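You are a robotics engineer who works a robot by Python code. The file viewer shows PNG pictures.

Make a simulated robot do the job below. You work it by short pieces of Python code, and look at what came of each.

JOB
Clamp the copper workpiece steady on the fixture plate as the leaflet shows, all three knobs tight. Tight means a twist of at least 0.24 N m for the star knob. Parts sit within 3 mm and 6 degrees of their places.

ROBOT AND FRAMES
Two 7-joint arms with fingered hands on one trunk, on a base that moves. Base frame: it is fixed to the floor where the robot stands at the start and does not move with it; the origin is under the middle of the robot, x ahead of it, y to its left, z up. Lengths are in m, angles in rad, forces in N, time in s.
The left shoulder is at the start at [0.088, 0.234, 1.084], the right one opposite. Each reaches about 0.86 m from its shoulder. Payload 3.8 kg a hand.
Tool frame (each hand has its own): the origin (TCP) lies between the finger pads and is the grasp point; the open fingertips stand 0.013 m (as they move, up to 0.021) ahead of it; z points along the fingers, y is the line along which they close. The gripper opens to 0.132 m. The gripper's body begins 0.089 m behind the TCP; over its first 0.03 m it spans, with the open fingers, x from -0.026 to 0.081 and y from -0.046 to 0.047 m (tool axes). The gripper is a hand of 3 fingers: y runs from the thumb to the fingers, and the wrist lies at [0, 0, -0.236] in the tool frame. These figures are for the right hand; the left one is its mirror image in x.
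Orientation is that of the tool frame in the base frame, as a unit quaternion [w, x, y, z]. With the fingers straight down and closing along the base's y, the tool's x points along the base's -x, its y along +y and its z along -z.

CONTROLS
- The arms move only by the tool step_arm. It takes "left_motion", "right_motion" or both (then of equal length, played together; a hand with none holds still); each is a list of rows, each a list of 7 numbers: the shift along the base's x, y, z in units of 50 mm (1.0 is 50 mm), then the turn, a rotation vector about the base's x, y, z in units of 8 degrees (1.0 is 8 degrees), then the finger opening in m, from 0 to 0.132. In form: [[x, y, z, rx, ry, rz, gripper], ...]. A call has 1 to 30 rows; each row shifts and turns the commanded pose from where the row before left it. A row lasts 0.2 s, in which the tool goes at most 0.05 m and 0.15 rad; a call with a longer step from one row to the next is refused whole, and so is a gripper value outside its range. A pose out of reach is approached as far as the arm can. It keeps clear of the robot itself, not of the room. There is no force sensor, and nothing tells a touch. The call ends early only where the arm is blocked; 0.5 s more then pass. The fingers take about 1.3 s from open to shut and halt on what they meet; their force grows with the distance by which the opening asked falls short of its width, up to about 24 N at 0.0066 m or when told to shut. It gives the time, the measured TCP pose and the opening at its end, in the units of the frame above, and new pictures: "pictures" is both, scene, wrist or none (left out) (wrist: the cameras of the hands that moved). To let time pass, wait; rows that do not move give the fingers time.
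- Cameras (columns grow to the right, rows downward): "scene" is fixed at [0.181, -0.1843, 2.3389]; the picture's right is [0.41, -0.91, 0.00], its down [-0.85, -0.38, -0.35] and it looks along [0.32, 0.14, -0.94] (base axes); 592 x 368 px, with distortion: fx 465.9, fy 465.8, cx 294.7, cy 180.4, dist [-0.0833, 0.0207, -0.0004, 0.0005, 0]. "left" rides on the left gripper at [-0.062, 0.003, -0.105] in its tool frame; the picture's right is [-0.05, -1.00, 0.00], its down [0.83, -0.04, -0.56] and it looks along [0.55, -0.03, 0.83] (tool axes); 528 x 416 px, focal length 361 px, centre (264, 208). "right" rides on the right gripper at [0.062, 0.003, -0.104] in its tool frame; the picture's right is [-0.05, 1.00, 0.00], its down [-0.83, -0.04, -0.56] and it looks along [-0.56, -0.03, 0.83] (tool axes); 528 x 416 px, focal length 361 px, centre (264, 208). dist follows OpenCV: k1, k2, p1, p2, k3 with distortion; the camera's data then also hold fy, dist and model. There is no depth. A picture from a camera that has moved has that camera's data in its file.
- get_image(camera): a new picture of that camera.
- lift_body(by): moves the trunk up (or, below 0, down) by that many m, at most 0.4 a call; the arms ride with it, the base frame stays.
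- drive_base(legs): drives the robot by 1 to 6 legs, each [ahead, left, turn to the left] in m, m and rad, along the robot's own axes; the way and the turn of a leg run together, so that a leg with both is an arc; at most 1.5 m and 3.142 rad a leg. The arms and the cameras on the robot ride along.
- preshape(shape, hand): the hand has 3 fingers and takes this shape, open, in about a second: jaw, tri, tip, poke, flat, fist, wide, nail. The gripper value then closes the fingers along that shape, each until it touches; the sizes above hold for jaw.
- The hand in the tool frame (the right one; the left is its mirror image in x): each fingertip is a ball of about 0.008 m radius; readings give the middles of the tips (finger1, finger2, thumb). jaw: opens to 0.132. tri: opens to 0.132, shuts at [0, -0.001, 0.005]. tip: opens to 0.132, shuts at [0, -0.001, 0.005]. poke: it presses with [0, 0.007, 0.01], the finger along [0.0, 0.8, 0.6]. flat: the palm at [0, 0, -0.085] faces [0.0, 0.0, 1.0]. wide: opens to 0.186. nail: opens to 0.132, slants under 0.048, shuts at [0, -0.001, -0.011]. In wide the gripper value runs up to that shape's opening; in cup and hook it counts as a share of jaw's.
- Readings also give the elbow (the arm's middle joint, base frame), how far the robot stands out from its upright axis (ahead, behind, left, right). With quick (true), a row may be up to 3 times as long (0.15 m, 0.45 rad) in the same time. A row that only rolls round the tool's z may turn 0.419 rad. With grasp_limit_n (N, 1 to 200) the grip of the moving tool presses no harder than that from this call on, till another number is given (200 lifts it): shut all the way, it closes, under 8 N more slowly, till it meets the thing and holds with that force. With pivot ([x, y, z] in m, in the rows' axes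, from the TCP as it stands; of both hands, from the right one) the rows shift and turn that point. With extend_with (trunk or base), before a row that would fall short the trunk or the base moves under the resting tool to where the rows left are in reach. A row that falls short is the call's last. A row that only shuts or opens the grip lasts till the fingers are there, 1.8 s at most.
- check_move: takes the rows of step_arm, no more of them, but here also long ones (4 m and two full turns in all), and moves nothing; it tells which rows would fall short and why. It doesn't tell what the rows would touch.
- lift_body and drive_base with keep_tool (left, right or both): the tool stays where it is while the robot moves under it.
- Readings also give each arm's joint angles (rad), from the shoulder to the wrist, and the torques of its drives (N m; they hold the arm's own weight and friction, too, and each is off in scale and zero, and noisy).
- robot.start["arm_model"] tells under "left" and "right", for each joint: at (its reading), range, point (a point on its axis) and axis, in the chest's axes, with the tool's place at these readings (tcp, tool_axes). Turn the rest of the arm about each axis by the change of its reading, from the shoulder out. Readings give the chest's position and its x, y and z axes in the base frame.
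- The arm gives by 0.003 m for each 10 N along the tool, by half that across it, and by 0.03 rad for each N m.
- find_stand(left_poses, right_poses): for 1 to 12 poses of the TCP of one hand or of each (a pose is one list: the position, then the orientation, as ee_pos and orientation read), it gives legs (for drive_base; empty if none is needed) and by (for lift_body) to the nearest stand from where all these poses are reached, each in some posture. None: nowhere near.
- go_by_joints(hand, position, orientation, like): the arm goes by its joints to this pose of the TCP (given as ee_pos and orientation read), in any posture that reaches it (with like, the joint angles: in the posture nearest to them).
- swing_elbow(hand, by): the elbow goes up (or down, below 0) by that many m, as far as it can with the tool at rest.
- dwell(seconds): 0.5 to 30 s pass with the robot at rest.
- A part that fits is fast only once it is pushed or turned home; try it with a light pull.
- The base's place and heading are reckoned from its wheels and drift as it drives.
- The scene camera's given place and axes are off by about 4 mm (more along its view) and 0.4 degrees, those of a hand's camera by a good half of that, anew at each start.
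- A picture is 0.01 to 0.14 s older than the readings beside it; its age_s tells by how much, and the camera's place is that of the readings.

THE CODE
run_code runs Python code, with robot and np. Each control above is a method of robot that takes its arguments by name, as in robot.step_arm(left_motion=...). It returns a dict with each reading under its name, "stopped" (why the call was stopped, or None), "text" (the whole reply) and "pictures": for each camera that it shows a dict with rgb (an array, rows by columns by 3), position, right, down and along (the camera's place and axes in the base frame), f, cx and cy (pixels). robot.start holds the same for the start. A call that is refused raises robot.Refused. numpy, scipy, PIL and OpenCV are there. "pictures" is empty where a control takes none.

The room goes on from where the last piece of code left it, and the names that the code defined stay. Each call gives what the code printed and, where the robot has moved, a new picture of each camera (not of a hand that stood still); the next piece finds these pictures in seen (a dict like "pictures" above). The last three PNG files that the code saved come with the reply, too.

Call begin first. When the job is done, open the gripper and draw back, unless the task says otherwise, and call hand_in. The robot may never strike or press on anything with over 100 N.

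Request:
begin()

```text
The code runs in /workdir/runs/start0.
clock: 0.0
left_ee_pos: [0.3632, 0.0797, 1.0689]
left_orientation: [-0.001, -0.001, 1.0, 0.0]
left_gripper_width: 0.132
left_shape: jaw
left_fingertips: [[-0.0117, 0.0741, 0.0044], [0.012, 0.0737, 0.0054], [-0.0001, -0.075, 0.0036]]
left_joint angles: [2.128, 0.904, -0.777, 1.998, -1.089, 2.011, 0.166]
left_joint torques: [12.06, 2.8, 5.18, -2.15, 0.01, 0.02, 0.08]
left_elbow: [0.3781, 0.3447, 1.1675]
right_ee_pos: [0.2722, -0.1364, 1.1664]
right_orientation: [0.0, 0.0, 1.0, 0.001]
right_gripper_width: 0.1319
right_shape: jaw
right_fingertips: [[0.0127, 0.0737, 0.0056], [-0.012, 0.0741, 0.0048], [-0.0003, -0.0747, 0.0037]]
right_joint angles: [2.482, 1.169, -0.829, 2.046, 2.484, -1.988, 0.204]
right_joint torques: [9.22, 0.58, 4.47, -2.58, 0.09, -0.04, -0.05]
right_elbow: [0.307, -0.3987, 1.2586]
trunk travel left (down, up): [-0.375, 0.107]
robot x, y, heading: [0.0002, 0.0022, 0.005]
stands out: [0.451, 0.28, 0.415, 0.472]
chest position: [0.0411, -0.0, 1.0752]
chest axes: [[0.8929, 0.0, -0.4503], [0.0, 1.0, 0.0], [0.4503, 0.0, 0.8929]]
at 0 s; pictures: scene, right, left
```

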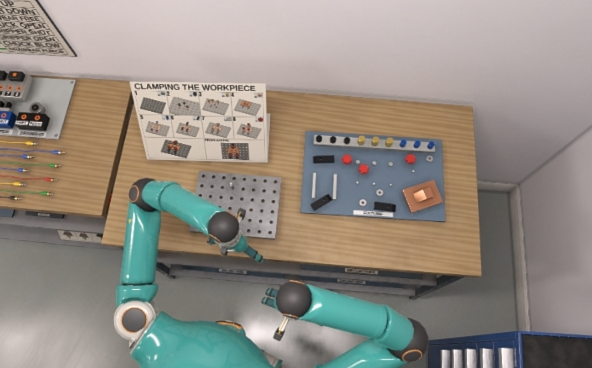

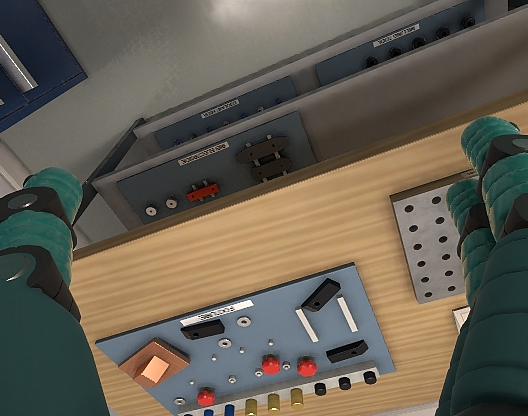

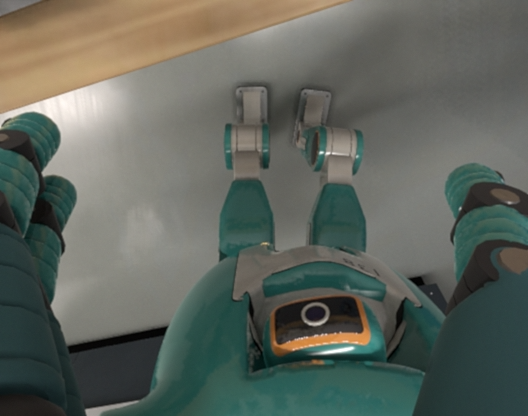

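```python
import cv2, json
from PIL import Image
s=robot.start
for k,v in s.items():
    if k not in('pictures','text'): print(k, v)
for c,p in s['pictures'].items():
    print(c,{k:v for k,v in p.items() if k!='rgb'})
im=s['pictures']['scene']['rgb']
Image.fromarray(im[70:250,110:460]).resize((1400,720),Image.LANCZOS).save('a.png')
```

```text
stopped None
clock 0.0
left_ee_pos [0.3632, 0.0797, 1.0689]
left_orientation [-0.001, -0.001, 1.0, 0.0]
left_gripper_width 0.132
left_shape jaw
left_fingertips [[-0.0117, 0.0741, 0.0044], [0.012, 0.0737, 0.0054], [-0.0001, -0.075, 0.0036]]
left_joint angles [2.128, 0.904, -0.777, 1.998, -1.089, 2.011, 0.166]
left_joint torques [12.06, 2.8, 5.18, -2.15, 0.01, 0.02, 0.08]
left_elbow [0.3781, 0.3447, 1.1675]
right_ee_pos [0.2722, -0.1364, 1.1664]
right_orientation [0.0, 0.0, 1.0, 0.001]
right_gripper_width 0.1319
right_shape jaw
right_fingertips [[0.0127, 0.0737, 0.0056], [-0.012, 0.0741, 0.0048], [-0.0003, -0.0747, 0.0037]]
right_joint angles [2.482, 1.169, -0.829, 2.046, 2.484, -1.988, 0.204]
right_joint torques [9.22, 0.58, 4.47, -2.58, 0.09, -0.04, -0.05]
right_elbow [0.307, -0.3987, 1.2586]
trunk travel left (down, up) [-0.375, 0.107]
robot x, y, heading [0.0002, 0.0022, 0.005]
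stands out [0.451, 0.28, 0.415, 0.472]
chest position [0.0411, -0.0, 1.0752]
chest axes [[0.8929, 0.0, -0.4503], [0.0, 1.0, 0.0], [0.4503, 0.0, 0.8929]]
arm_model {'left': {'at': [2.12686, 0.90443, -0.7765, 1.9977, -1.08856, 2.00992, 0.16581], 'range': [[-1.15192, 2.96706], [-0.40143, 2.56563], [-2.56563, 2.56563], [0.03491, 2.51327], [-2.86234, 2.86234], [-2.00713, 2.00713], [-3.00197, 3.00197]], 'point': [[0.02, 0.1739, 0.0], [0.0373, 0.2337, 0.0298], [0.1049, 0.2738, 0.0862], [0.2615, 0.3439, 0.2357], [0.249, 0.2604, 0.2887], [0.1833, 0.0797, 0.3521], [0.2081, 0.0797, 0.303]], 'axis': [[0.0, -0.9553, -0.2955], [-0.5279, -0.251, 0.8114], [-0.6988, -0.4146, -0.5829], [0.7143, -0.4481, -0.5376], [0.3242, 0.8926, -0.3132], [0.8808, -0.164, 0.4443], [-0.4503, 0.0006, 0.8929]], 'slides': [False, False, False, False, False, False, False], 'tcp': [0.2898, 0.0796, 0.1411], 'tool_axes': [[-0.8929, -0.0011, -0.4503], [-0.0007, 1.0, -0.001], [0.4503, -0.0006, -0.8929]]}, 'right': {'at': [2.48116, 1.17007, -0.82868, 2.04553, 2.48413, -1.98793, 0.20473], 'range': [[-1.15192, 2.96706], [-0.40143, 2.56563], [-2.56563, 2.56563], [0.03491, 2.51327], [-2.86234, 2.86234], [-2.00713, 2.00713], [-3.00197, 3.00197]], 'point': [[0.02, -0.1739, 0.0], [0.0325, -0.2321, 0.0349], [0.0708, -0.2882, 0.1038], [0.1545, -0.3981, 0.2847], [0.1292, -0.3186, 0.3393], [0.0587, -0.1375, 0.3959], [0.0835, -0.1374, 0.3468]], 'axis': [[0.0, -0.9553, 0.2955], [0.7897, -0.1813, -0.5861], [0.3955, -0.5798, 0.7123], [-0.899, -0.4032, 0.171], [-0.3481, 0.8947, 0.2798], [0.874, 0.2018, 0.442], [0.4509, 0.0018, -0.8926]], 'slides': [False, False, False, False, False, False, False], 'tcp': [0.1653, -0.1371, 0.1849], 'tool_axes': [[-0.8926, 0.0016, -0.4509], [0.0006, 1.0, 0.0023], [0.4509, 0.0018, -0.8926]]}}
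scene {'position': array([ 0.181 , -0.1843,  2.3389]), 'right': array([ 0.4086, -0.9127,  0.    ]), 'down': array([-0.8547, -0.3826, -0.3508]), 'along': array([ 0.3202,  0.1433, -0.9364]), 'f': 465.9, 'cx': 294.7, 'cy': 180.4, 'fy': 465.8, 'dist': array([-0.0833,  0.0207, -0.0004,  0.0005,  0.    ]), 'model': 'radial', 'age_s': 0.046}
right {'position': array([ 0.2101, -0.1333,  1.2681]), 'right': array([0.0529, 0.9986, 0.0017]), 'down': array([ 0.8308, -0.045 ,  0.5547]), 'along': array([ 0.554 , -0.0279, -0.8321]), 'f': 360.6, 'cx': 264.0, 'cy': 208.0, 'age_s': 0.033}
left {'position': array([0.4266, 0.0822, 1.1739]), 'right': array([ 0.0535, -0.9986,  0.0013]), 'down': array([-0.8311, -0.0439,  0.5542]), 'along': array([-0.5534, -0.0307, -0.8324]), 'f': 360.6, 'cx': 264.0, 'cy': 208.0, 'age_s': 0.046}
at 0 s; pictures: a.png
```

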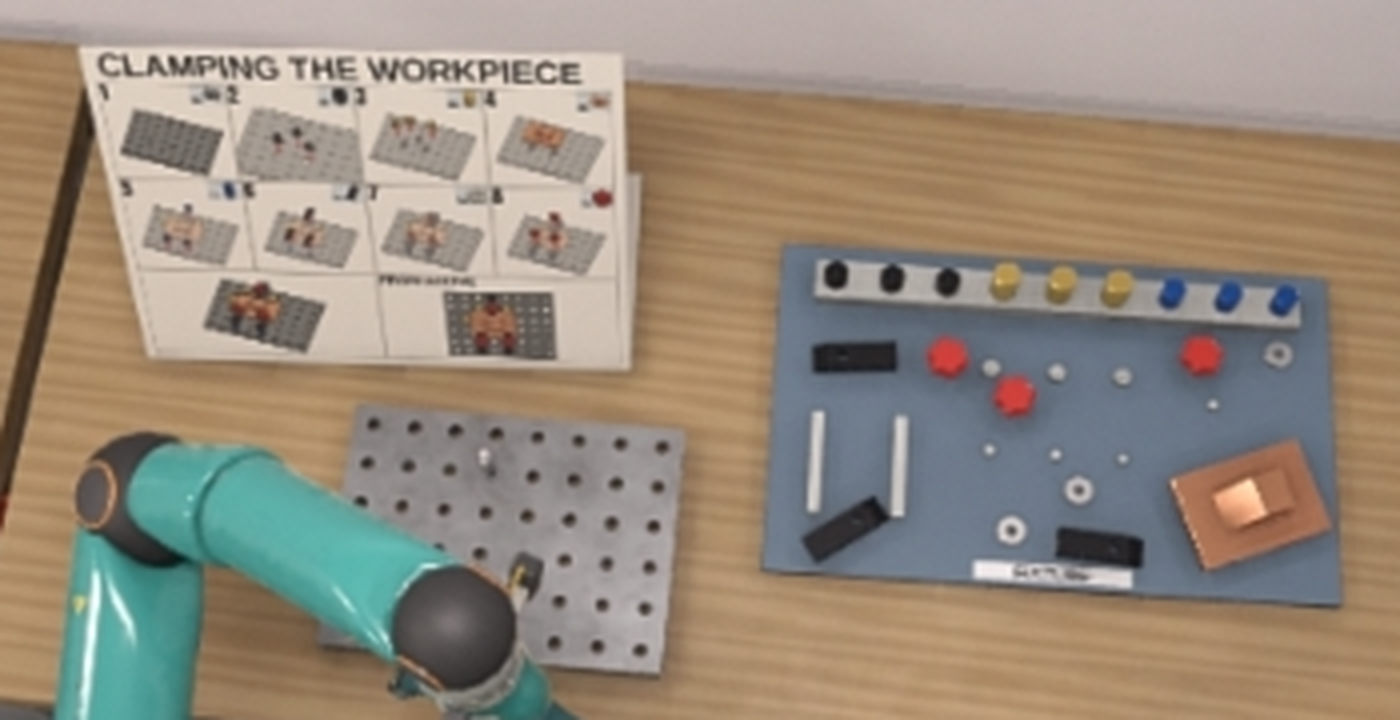

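```python
from scipy.spatial.transform import Rotation as Rot
def ray(p,u,v):
    fy=p.get('fy',p['f'])
    if 'dist' in p and p['dist'] is not None:
        K=np.array([[p['f'],0,p['cx']],[0,fy,p['cy']],[0,0,1.]])
        x,y=cv2.undistortPoints(np.array([[[u,v]]],float),K,np.array(p['dist'],float))[0,0]
    else:
        x=(u-p['cx'])/p['f']; y=(v-p['cy'])/fy
    d=np.array(p['along'])+x*np.array(p['right'])+y*np.array(p['down'])
    return np.array(p['position'],float), d/np.linalg.norm(d)
def onz(p,u,v,z):
    o,d=ray(p,u,v); return o+d*(z-o[2])/d[2]
def proj(p,X):
    X=np.atleast_2d(X)-np.array(p['position'])
    c=np.stack([X@np.array(p['right']),X@np.array(p['down']),X@np.array(p['along'])],1)
    fy=p.get('fy',p['f'])
    if 'dist' in p and p['dist'] is not None:
        K=np.array([[p['f'],0,p['cx']],[0,fy,p['cy']],[0,0,1.]])
        return cv2.projectPoints(c,np.zeros(3),np.zeros(3),K,np.array(p['dist'],float))[0][:,0].squeeze()
    return np.stack([p['cx']+p['f']*c[:,0]/c[:,2],p['cy']+fy*c[:,1]/c[:,2]],1).squeeze()
def tri(obs):
    A=np.zeros((3,3));b=np.zeros(3);rs=[]
    for p,u,v in obs:
        o,d=ray(p,u,v);M=np.eye(3)-np.outer(d,d);A+=M;b+=M@o;rs.append((o,M))
    X=np.linalg.solve(A,b)
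    return X,[round(float(np.linalg.norm(M@(X-o))),4) for o,M in rs]
P=robot.start['pictures']
S0=P['scene']
def sc(x,y): return (110+x/4-0.375, 70+y/4-0.375)
print('tray corner', tri([(S0,*sc(763,572)),(P['right'],355,263)]))
print('tray corner', tri([(S0,*sc(1340,604)),(P['right'],95,343)]))
print('plate corner', tri([(S0,*sc(661,672)),(P['right'],391,201)]))
print('knob', tri([(S0,*sc(947,357)),(P['right'],307,366)]))
np.set_printoptions(precision=4,suppress=True,linewidth=150)
```

```text
tray corner (array([ 0.58940943, -0.01826217,  0.86072474]), [0.0035, 0.0035])
tray corner (array([ 0.76032623, -0.4693636 ,  0.85855672]), [0.0002, 0.0002])
plate corner (array([0.47759243, 0.02067656, 0.86449604]), [0.0018, 0.0018])
knob (array([ 0.8247413 , -0.08763032,  0.87651857]), [0.0018, 0.0018])
at 0 s; pictures: none, as the robot has not moved
```

```python
for n,(u,v) in dict(bench_fr=(481,275),bench_fl=(103,245),bench_br=(471,106),leaf_bl=(147,159),leaf_br=(267,162)).items():
    print(n,onz(S0,u,v,0.85))
for n,(u,v) in dict(pl_bl=sc(357,405),pl_br=sc(685,428),pl_fr=sc(661,672),pl_fl=sc(320,645),tr_bl=sc(783,243),tr_br=sc(1327,280),tr_fl=sc(763,572),tr_fr=sc(1340,604),wp=sc(1250,505)).items():
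    print(n,onz(S0,u,v,0.862))
for z in (0.95,1.0,1.05,1.1):
    print(z,onz(S0,*sc(78,46),z),onz(S0,*sc(622,55),z))
```

```text
bench_fr [ 0.6381 -0.6368  0.85  ]
bench_fl [0.2245 0.5271 0.85  ]
bench_br [ 1.2222 -0.4293  0.85  ]
leaf_bl [0.5517 0.5486 0.85  ]
leaf_br [0.7131 0.159  0.85  ]
pl_bl [0.5837 0.3555 0.862 ]
pl_br [0.6793 0.0902 0.862 ]
pl_fr [0.4789 0.0194 0.862 ]
pl_fl [0.3846 0.2834 0.862 ]
tr_bl [0.8736 0.0844 0.862 ]
tr_br [ 1.0379 -0.3681  0.862 ]
tr_fl [ 0.59   -0.0218  0.862 ]
tr_fr [ 0.7588 -0.4689  0.862 ]
wp [ 0.8103 -0.3722  0.862 ]
0.95 [0.7581 0.7116 0.95  ] [0.942  0.2687 0.95  ]
1.0 [0.7373 0.6794 1.    ] [0.9146 0.2524 1.    ]
1.05 [0.7166 0.6471 1.05  ] [0.8872 0.2361 1.05  ]
1.1 [0.6958 0.6149 1.1   ] [0.8598 0.2198 1.1   ]
at 0 s; pictures: none, as the robot has not moved
```

```python
TH=np.radians(19.56)
RB=Rot.from_euler('z',TH).as_matrix()
def W(a,l=None,z=None):
    v=np.array(a if l is None else [a,l,z],float); return RB@v
def B(p): return RB.T@np.array(p,float)
R0=np.array([[-1,0,0],[0,1,0],[0,0,-1.]])
def Rd(yaw=0,pitch=0,roll=0):
    # tool down in the bench frame; yaw about z (deg), pitch>0 tips the fingers ahead
    return RB@Rot.from_euler('z',yaw,degrees=True).as_matrix()@Rot.from_euler('y',-pitch,degrees=True).as_matrix()@Rot.from_euler('x',roll,degrees=True).as_matrix()@R0
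def q_of(R):
    x,y,z,w=Rot.from_matrix(R).as_quat(); return [w,x,y,z]
def R_of(q): return Rot.from_quat([q[1],q[2],q[3],q[0]]).as_matrix()
def pose(p,R): return [float(x) for x in list(p)+q_of(R)]
ps=[pose(W(a,l,z),Rd()) for a,l,z in [(0.82,-0.25,0.9),(0.82,-0.65,0.9),(0.63,-0.62,0.88),(0.5,0.05,0.9),(0.63,0.05,0.9),(0.63,0.05,1.0),(0.82,-0.65,1.0)]]
r=robot.find_stand(right_poses=ps); print(r)
```

```text
{'stopped': None, 'text': 'legs: [[0.225, -0.3, 0.0], [0.0, 0.0, 1.571]]\nby: 0.0', 'legs': [[0.225, -0.3, 0.0], [0.0, 0.0, 1.571]], 'by': 0.0, 'pictures': {}}
at 0 s; pictures: scene
```

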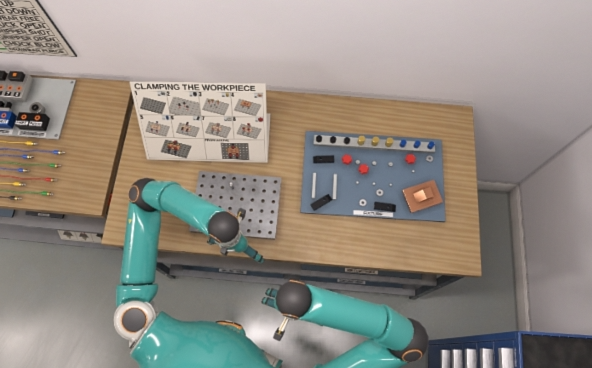

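```python
r=robot.drive_base(legs=[[0,0,float(TH-0.005)]])
print(r['text'])
```

```text
clock: 1.6
left_ee_pos: [0.3163, 0.196, 1.0688]
left_orientation: [0.001, -0.171, 0.985, 0.001]
left_gripper_width: 0.132
left_shape: jaw
left_fingertips: [[-0.0117, 0.0741, 0.0044], [0.012, 0.0737, 0.0054], [-0.0001, -0.075, 0.0036]]
left_joint angles: [2.126, 0.904, -0.777, 1.998, -1.089, 2.009, 0.166]
left_joint torques: [12.47, 2.46, 5.23, -2.43, 0.02, 0.12, 0.06]
left_elbow: [0.2407, 0.452, 1.1661]
right_ee_pos: [0.3016, -0.0365, 1.1652]
right_orientation: [0.0, -0.17, 0.985, 0.001]
right_gripper_width: 0.1319
right_shape: jaw
right_fingertips: [[0.0127, 0.0737, 0.0056], [-0.012, 0.0741, 0.0048], [-0.0003, -0.0747, 0.0037]]
right_joint angles: [2.482, 1.169, -0.829, 2.046, 2.484, -1.988, 0.204]
right_joint torques: [9.15, 1.12, 4.42, -2.43, 0.09, -0.03, -0.07]
right_elbow: [0.4225, -0.2693, 1.2583]
trunk travel left (down, up): [-0.375, 0.107]
robot x, y, heading: [-0.0021, -0.0008, 0.344]
stands out: [0.451, 0.28, 0.415, 0.472]
chest position: [0.0388, 0.0133, 1.0743]
chest axes: [[0.8408, 0.3005, -0.4503], [-0.3364, 0.9417, 0.0002], [0.4241, 0.1513, 0.8929]]
at 2 s; pictures: scene, right, left
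```

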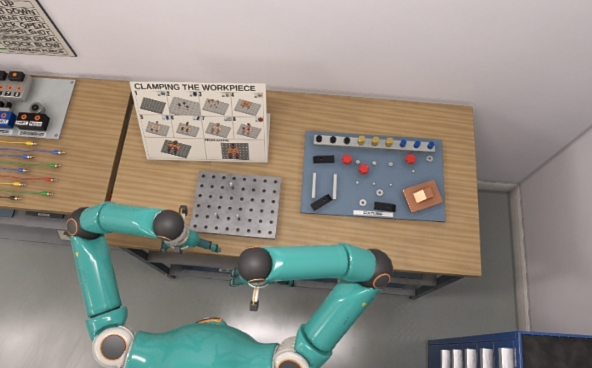

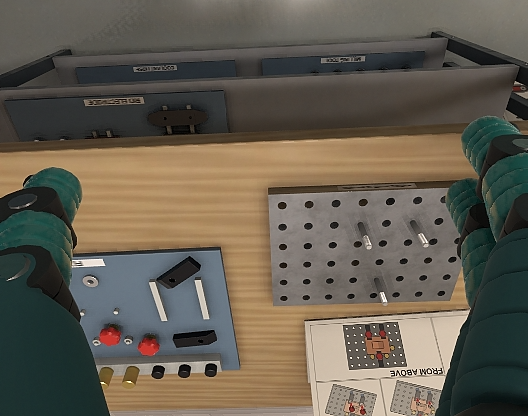

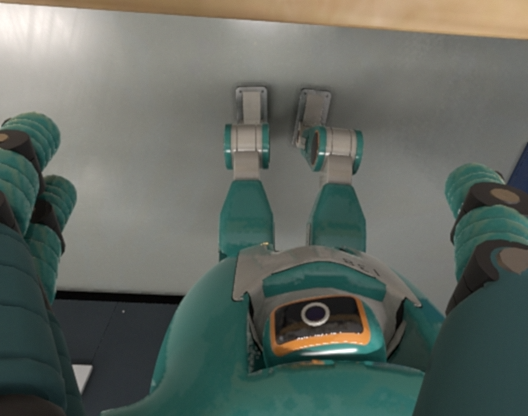

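```python
ST={'r':r}
GR={'left':0.132,'right':0.132}
def upd(r):
    if r is not None and 'right_ee_pos' in r: ST['r']=r
    return r
def cur(h='right'):
    r=ST['r']; return np.array(r[h+'_ee_pos']),R_of(r[h+'_orientation'])
def rows_between(p0,R0_,p1,R1,g,step=0.04,astep=0.13,n=None):
    d=np.array(p1)-p0; rv=Rot.from_matrix(R1@R0_.T).as_rotvec()
    if n is None: n=max(1,int(np.ceil(max(np.linalg.norm(d)/step,np.linalg.norm(rv)/astep))))
    return [[float(x) for x in list(d/n/0.05)+list(rv/n/np.radians(8))]+[float(g)] for _ in range(n)]
def run_rows(h,rows,**kw):
    for i in range(0,len(rows),30):
        r=upd(robot.step_arm(**{h+'_motion':rows[i:i+30]},**kw))
        if r['stopped']: print('STOPPED',r['stopped']); break
    GR[h]=rows[-1][6]
    return r
def mv(p=None,R=None,g=None,h='right',step=0.04,astep=0.13,verbose=True,**kw):
    p0,Rc=cur(h)
    p1=p0 if p is None else W(p)
    R1=Rc if R is None else R
    g=GR[h] if g is None else g
    r=run_rows(h,rows_between(p0,Rc,p1,R1,g,step,astep),**kw)
    p2,R2=cur(h)
    if verbose: print(h,'at',B(p2),'err mm',np.round(B(p2-p1)*1000,1),'deg',np.round(np.degrees(B(Rot.from_matrix(R2@R1.T).as_rotvec())),1),'w',r[h+'_gripper_width'])
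    return r
def chk(p,R,h='right'):
    p0,Rc=cur(h)
    rows=rows_between(p0,Rc,W(p),R,GR[h])
    if len(rows)>30: rows=rows_between(p0,Rc,W(p),R,GR[h],n=30)
    print(robot.check_move(**{h+'_motion':rows})['text'])
def snap(c='right'):
    r=robot.get_image(camera=c); return r['pictures'][c]
def show(p,fn='a.png',box=None,k=2,flip=False):
    im=p['rgb'] if isinstance(p,dict) else p
    if box: im=im[box[1]:box[3],box[0]:box[2]]
    if flip: im=im[::-1,::-1]
    Image.fromarray(np.ascontiguousarray(im)).resize((int(im.shape[1]*k),int(im.shape[0]*k)),Image.LANCZOS).save(fn)
print(B(cur('left')[0]),B(cur()[0]))
chk([0.25,0.40,1.07],Rd(),'left')
chk([0.56,0.10,1.06],Rd(0,28))
```

```text
[0.3637 0.0788 1.0688] [ 0.272  -0.1354  1.1652]
every row is in reach
left fingertips at the last pose, as now bent (base frame): [[0.088, 0.536, 1.065], [0.065, 0.527, 1.065], [0.126, 0.391, 1.067]]
right hand would fall short: row 7, 8, 9, 10 (row 7: the arm would meet the other arm; short by 0.03 m and 0.035 rad; another posture of the arm reaches the last pose; with extend_with the robot looks for a place from which the rows are in reach)
right fingertips at the last pose, as now bent (base frame): [[0.463, 0.347, 1.05], [0.483, 0.354, 1.061], [0.522, 0.21, 1.056]]
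at 2 s; pictures: scene
```

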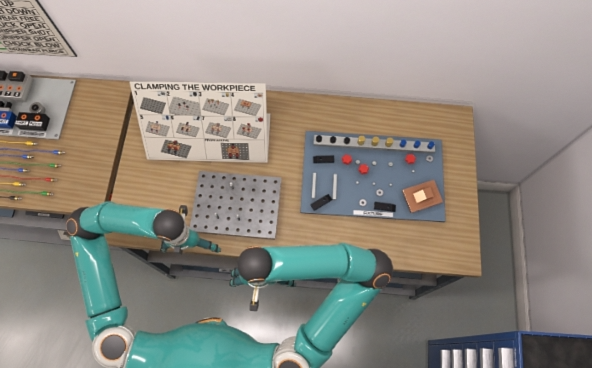

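```python
mv([0.25,0.42,1.07],Rd(),h='left')
chk([0.58,0.10,1.06],Rd(0,28))
r=mv([0.56,0.10,1.06],Rd(0,28))
print(r['text'])
p=snap(); show(p,flip=True,k=2.5)
```

```text
left at [0.2482 0.4252 1.0695] err mm [-1.8  5.2 -0.5] deg [-0.  -0.1  0.1] w 0.132
every row is in reach
right fingertips at the last pose, as now bent (base frame): [[0.481, 0.354, 1.05], [0.501, 0.361, 1.062], [0.54, 0.217, 1.057]]
right at [0.5596 0.0984 1.0597] err mm [-0.4 -1.6 -0.3] deg [ 0.  -0.1 -0.2] w 0.1319
clock: 6.5
left_ee_pos: [0.0914, 0.4833, 1.0695]
left_orientation: [0.001, -0.171, 0.985, 0.001]
left_gripper_width: 0.132
left_shape: jaw
left_fingertips: [[-0.0117, 0.0741, 0.0044], [0.012, 0.0737, 0.0054], [-0.0001, -0.075, 0.0036]]
left_joint angles: [1.93, 2.386, -0.913, 2.201, -0.899, 1.895, -1.119]
left_joint torques: [0.35, 0.93, 4.31, -2.98, 0.05, -0.04, 0.04]
left_elbow: [-0.1867, 0.4904, 1.1916]
right_ee_pos: [0.4944, 0.2801, 1.0597]
right_orientation: [0.239, -0.163, 0.956, 0.041]
right_gripper_width: 0.1319
right_shape: jaw
right_fingertips: [[0.0127, 0.0737, 0.0056], [-0.012, 0.0741, 0.0048], [-0.0003, -0.0747, 0.0037]]
right_joint angles: [2.44, 0.492, -1.333, 1.351, 1.492, -1.604, -0.18]
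right_joint torques: [14.91, 7.42, 6.91, -1.45, -0.36, 0.09, -0.12]
right_elbow: [0.4203, -0.0493, 1.2237]
right joints allow a turn about the tool's z of: [3.142, -2.793]
trunk travel left (down, up): [-0.375, 0.107]
robot x, y, heading: [-0.0021, -0.0008, 0.344]
stands out: [0.584, 0.28, 0.6, 0.298]
chest position: [0.0392, 0.0137, 1.0739]
chest axes: [[0.8416, 0.3011, -0.4484], [-0.3368, 0.9416, 0.0002], [0.4223, 0.1508, 0.8938]]
at 7 s; pictures: scene, right, left, a.png
```

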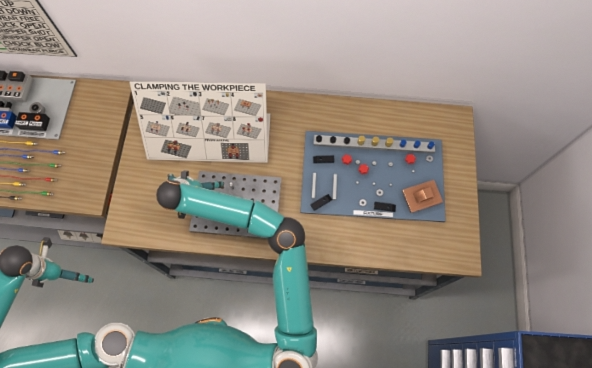

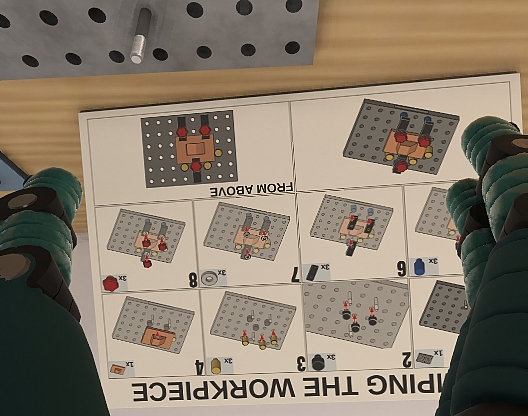

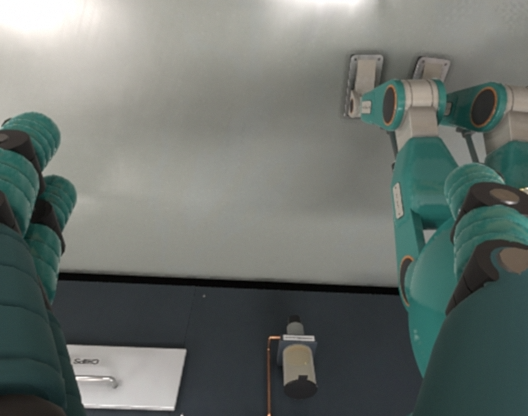

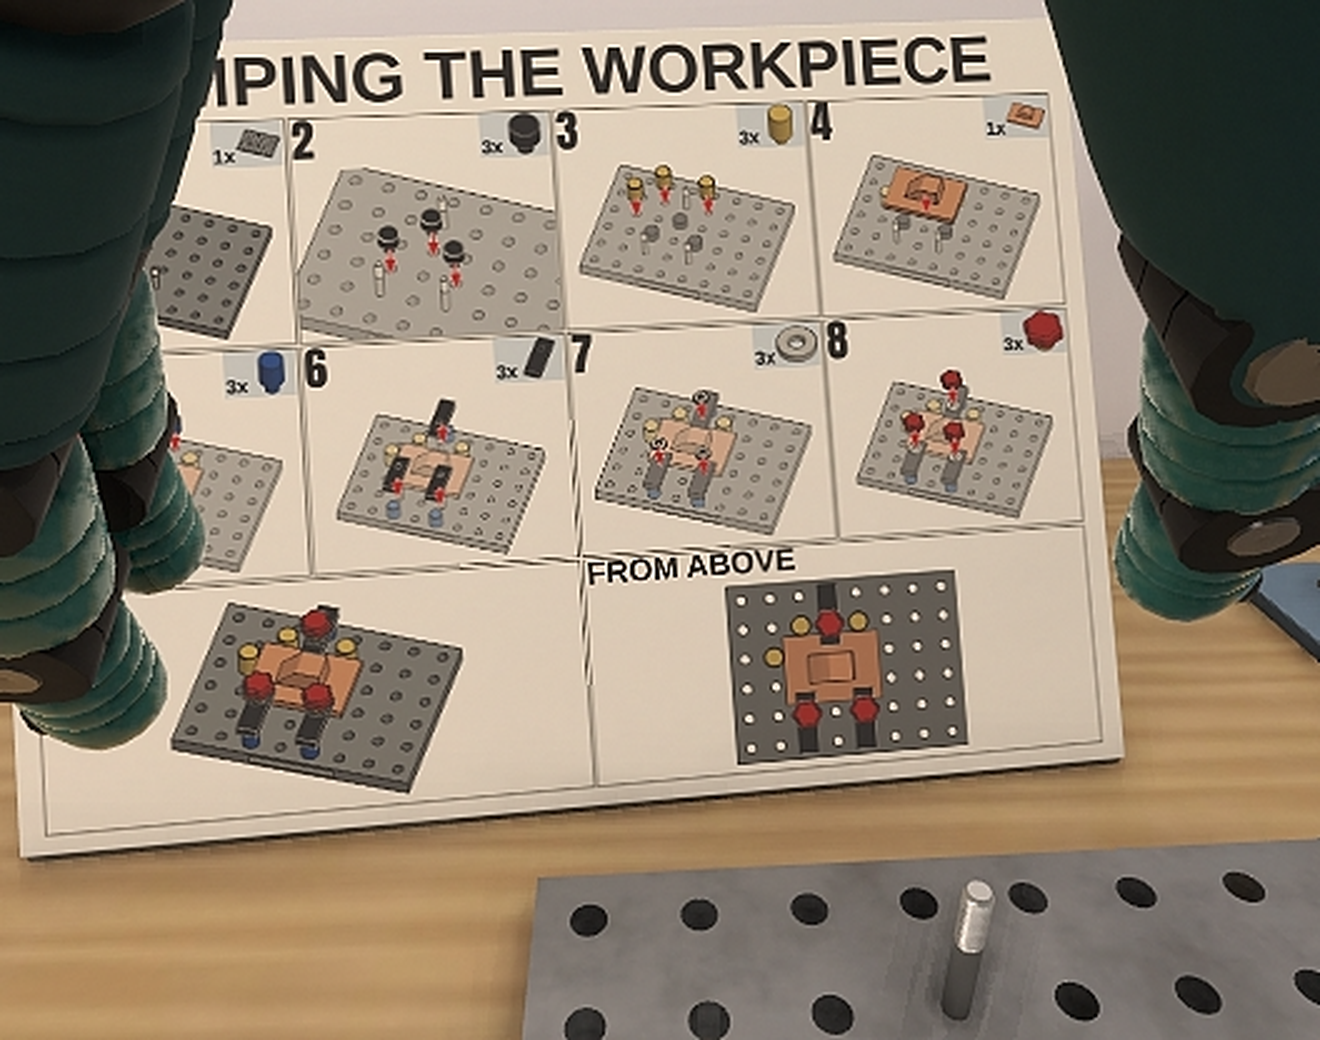

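```python
LEAF=[p]
mv([0.40,0.0,1.10],Rd(0,28))
r=upd(robot.drive_base(legs=[[0.14,0,0]]))
print(r['text'])
```

```text
right at [0.4013 0.0001 1.0994] err mm [ 1.3  0.1 -0.6] deg [ 0.2 -0.2 -0. ] w 0.1319
clock: 9.8
left_ee_pos: [0.2187, 0.5276, 1.0696]
left_orientation: [0.0, -0.174, 0.985, -0.001]
left_gripper_width: 0.132
left_shape: jaw
left_fingertips: [[-0.0117, 0.0741, 0.0044], [0.012, 0.0737, 0.0054], [-0.0001, -0.075, 0.0036]]
left_joint angles: [1.932, 2.386, -0.908, 2.197, -0.895, 1.901, -1.117]
left_joint torques: [0.12, 0.44, 4.36, -2.52, 0.02, -0.06, 0.01]
left_elbow: [-0.0592, 0.5353, 1.1906]
right_ee_pos: [0.5057, 0.1803, 1.0991]
right_orientation: [0.24, -0.167, 0.956, 0.042]
right_gripper_width: 0.1319
right_shape: jaw
right_fingertips: [[0.0127, 0.0737, 0.0056], [-0.012, 0.0741, 0.0048], [-0.0003, -0.0747, 0.0037]]
right_joint angles: [2.546, 0.831, -1.169, 2.039, 1.761, -1.756, 0.223]
right_joint torques: [11.51, 3.76, 5.89, -2.13, -0.27, -0.1, 0.04]
right_elbow: [0.5577, -0.1078, 1.2708]
trunk travel left (down, up): [-0.375, 0.107]
robot x, y, heading: [0.1289, 0.0455, 0.347]
stands out: [0.424, 0.28, 0.6, 0.355]
chest position: [0.1676, 0.0594, 1.0738]
chest axes: [[0.8395, 0.3042, -0.4503], [-0.3407, 0.9402, 0.0], [0.4233, 0.1534, 0.8929]]
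at 10 s; pictures: scene, right, left
```

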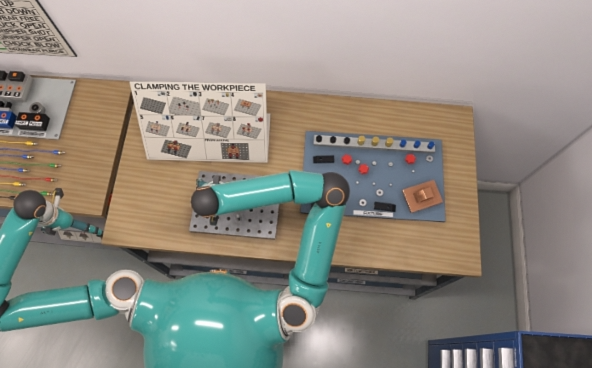

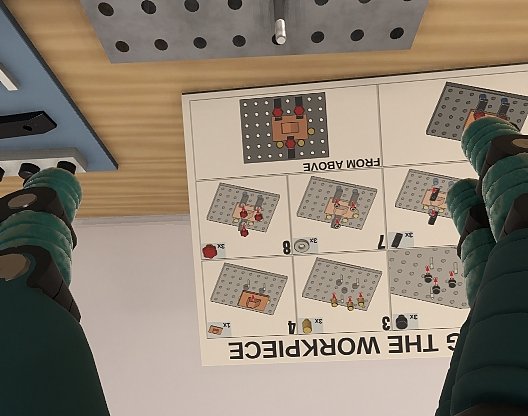

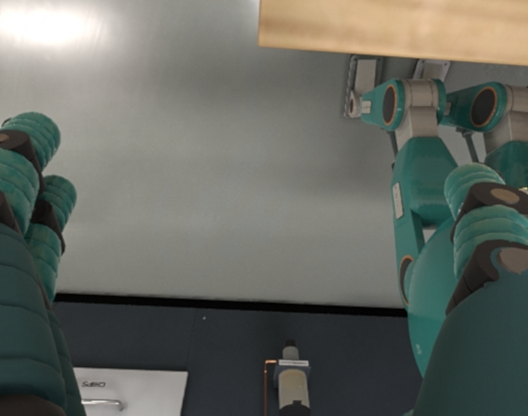

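```python
p2=seen['right']
c1,e=tri([(LEAF[0],79,113),(p2,181,93)]);print(B(c1),e)
c2,e=tri([(LEAF[0],115,408),(p2,201,365)]);print(B(c2),e)
c1=B(c1);c2=B(c2)
u=np.array([c2[0]-c1[0],0,c2[2]-c1[2]]);L=np.linalg.norm(u);u/=L;nrm=np.array([-u[2],0,u[0]]);print(L,u,nrm)
def leafpose(s,l,d=0.075):
    return np.array([c1[0],l,c1[2]])+u*s+nrm*d
for s_,l_ in [(0.06,0.0),(0.18,0.0),(0.18,0.2),(0.06,0.2)]:
    print(leafpose(s_,l_)); chk(leafpose(s_,l_),Rd(0,28))
```

```text
[ 0.7196 -0.0923  0.8593] [0.0008, 0.0008]
[ 0.9173 -0.093   1.1205] [0.0025, 0.0025]
0.3274670203891344 [0.6035 0.     0.7974] [-0.7974  0.      0.6035]
[0.6961 0.     0.9524]
every row is in reach
right fingertips at the last pose, as now bent (base frame): [[0.624, 0.301, 0.942], [0.644, 0.308, 0.953], [0.683, 0.164, 0.948]]
[0.7685 0.     1.0481]
every row is in reach
right fingertips at the last pose, as now bent (base frame): [[0.692, 0.325, 1.037], [0.712, 0.332, 1.049], [0.751, 0.188, 1.044]]
[0.7685 0.2    1.0481]
right hand would fall short: row 8 (row 8: the arm is stretched; short by 0.013 m and 0.0 rad; no clear posture reaches the last pose from here; it does with the base 0.1 m ahead and 0.0 to the left; it does with the tool turned by [0.209, -0.122, 0.087] rad about the base axes; with extend_with the robot looks for a place from which the rows are in reach)
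right fingertips at the last pose, as now bent (base frame): [[0.625, 0.513, 1.037], [0.645, 0.52, 1.048], [0.684, 0.376, 1.044]]
[0.6961 0.2    0.9524]
every row is in reach
right fingertips at the last pose, as now bent (base frame): [[0.557, 0.489, 0.942], [0.577, 0.496, 0.953], [0.616, 0.352, 0.948]]
at 10 s; pictures: scene
```

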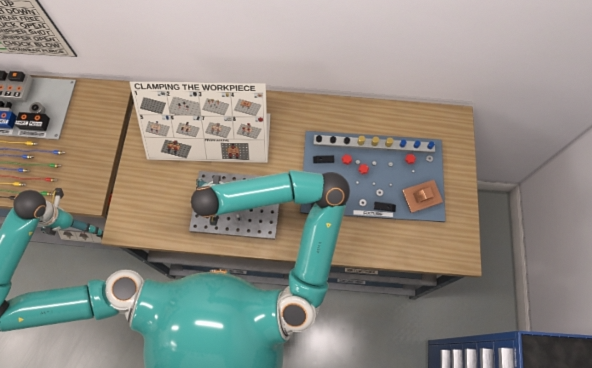

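```python
c1=np.array([0.708,0,0.855]);u=np.array([0.47,0,0.883]);nrm=np.array([-0.883,0,0.47])
mv(leafpose(0.075,0.0,0.06),Rd(0,28)); pa=snap(); show(pa,'a.png',flip=True,k=3,box=(60,0,470,416))
mv(leafpose(0.18,0.0,0.055),Rd(0,28)); pb=snap(); show(pb,'b.png',flip=True,k=3,box=(60,0,470,416))
mv(leafpose(0.18,0.19,0.055),Rd(0,28)); pc=snap(); show(pc,'c.png',flip=True,k=3,box=(60,0,470,416))
LEAF+=[pa,pb,pc]
```

```text
right at [0.6919 0.0009 0.9488] err mm [ 1.7  0.9 -0.6] deg [-0.   0.2  0.1] w 0.1319
right at [0.7462 0.0021 1.0405] err mm [2.1 2.1 0.7] deg [0.  0.3 0.1] w 0.1319
right at [0.7409 0.1866 1.0409] err mm [-3.1 -3.4  1.1] deg [ 0.1 -0.2 -0.4] w 0.1319
at 14 s; pictures: scene, right, a.png, b.png, c.png
```

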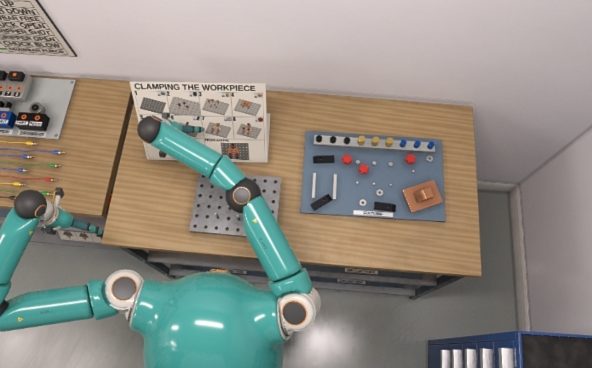

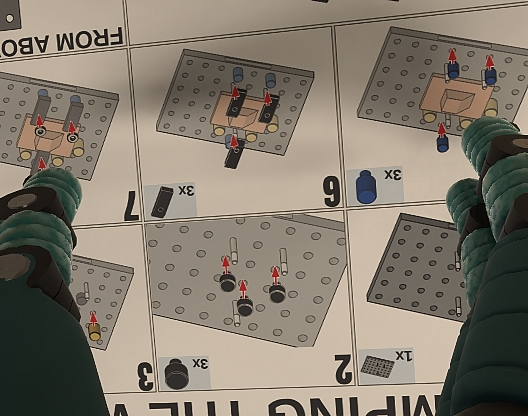

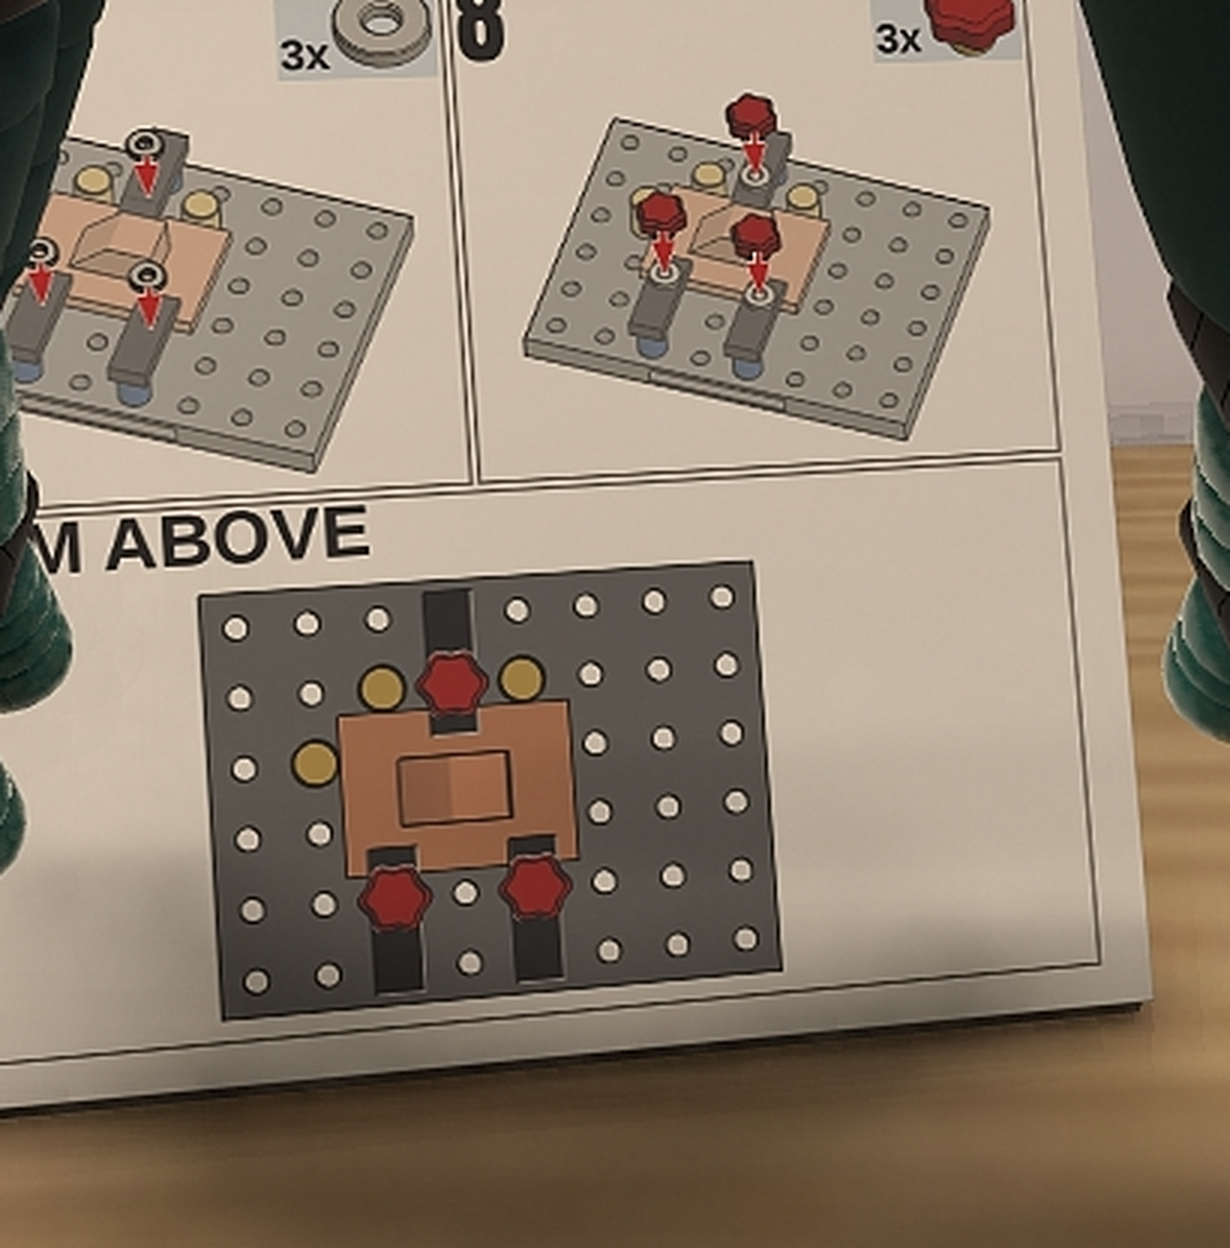

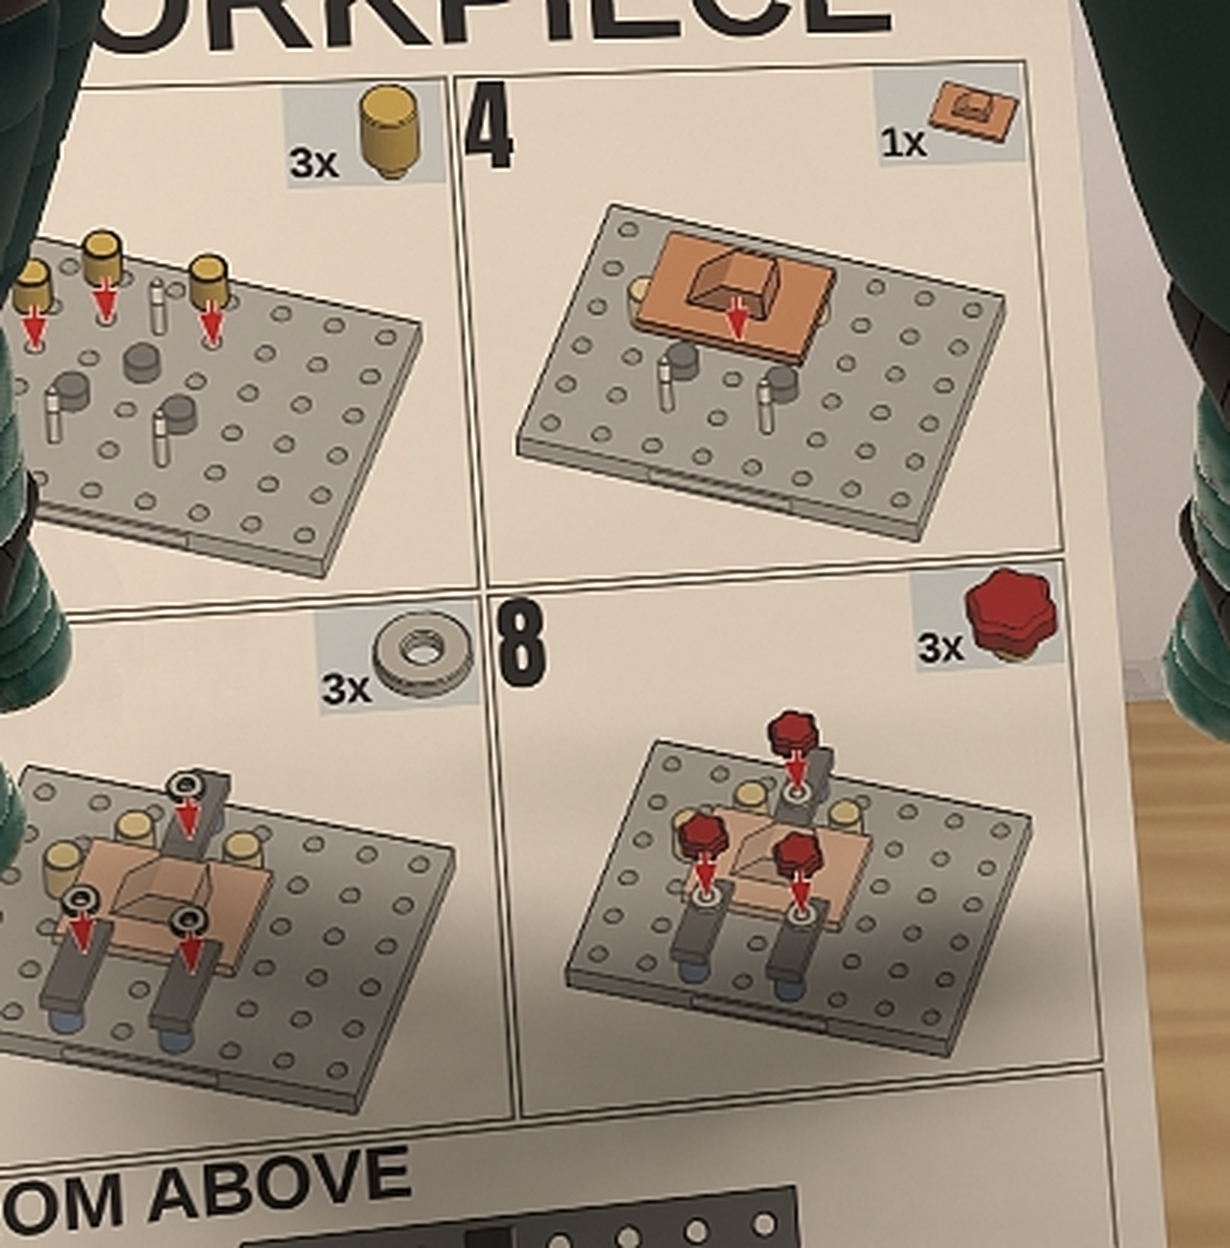

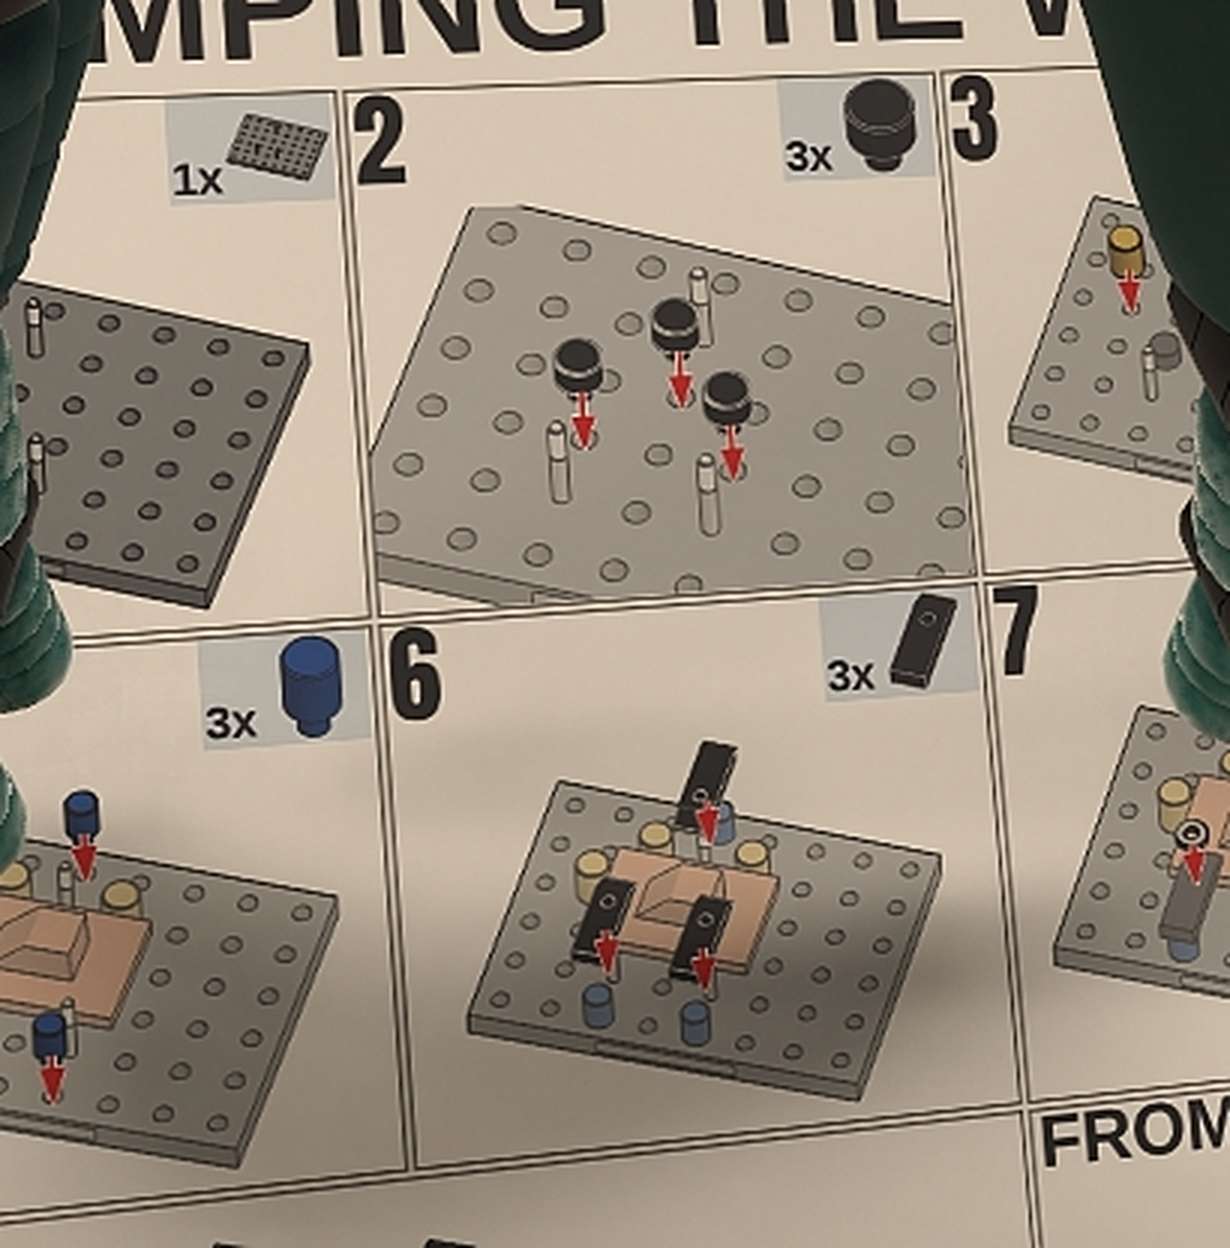

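```python
mv(leafpose(0.10,0.22,0.06),Rd(0,28)); pd=snap(); show(pd,'a.png',flip=True,k=3,box=(60,0,470,416))
LEAF+=[pd]
mv([0.62,0.05,1.06],Rd(0,10))
mv([0.56,0.0,1.04],Rd(0,-10)); p=snap(); show(p,'b.png',flip=True,k=2.5)
```

```text
right at [0.7032 0.2217 0.9709] err mm [ 1.2  1.7 -0.6] deg [ 0.  -0.3  0.2] w 0.1319
right at [0.6178 0.0488 1.0583] err mm [-2.2 -1.2 -1.7] deg [0.1 0.1 0.1] w 0.1319
right at [ 0.5591 -0.0006  1.0404] err mm [-0.9 -0.6  0.4] deg [-0.3  0.1  0.1] w 0.1319
at 18 s; pictures: scene, right, a.png, b.png
```

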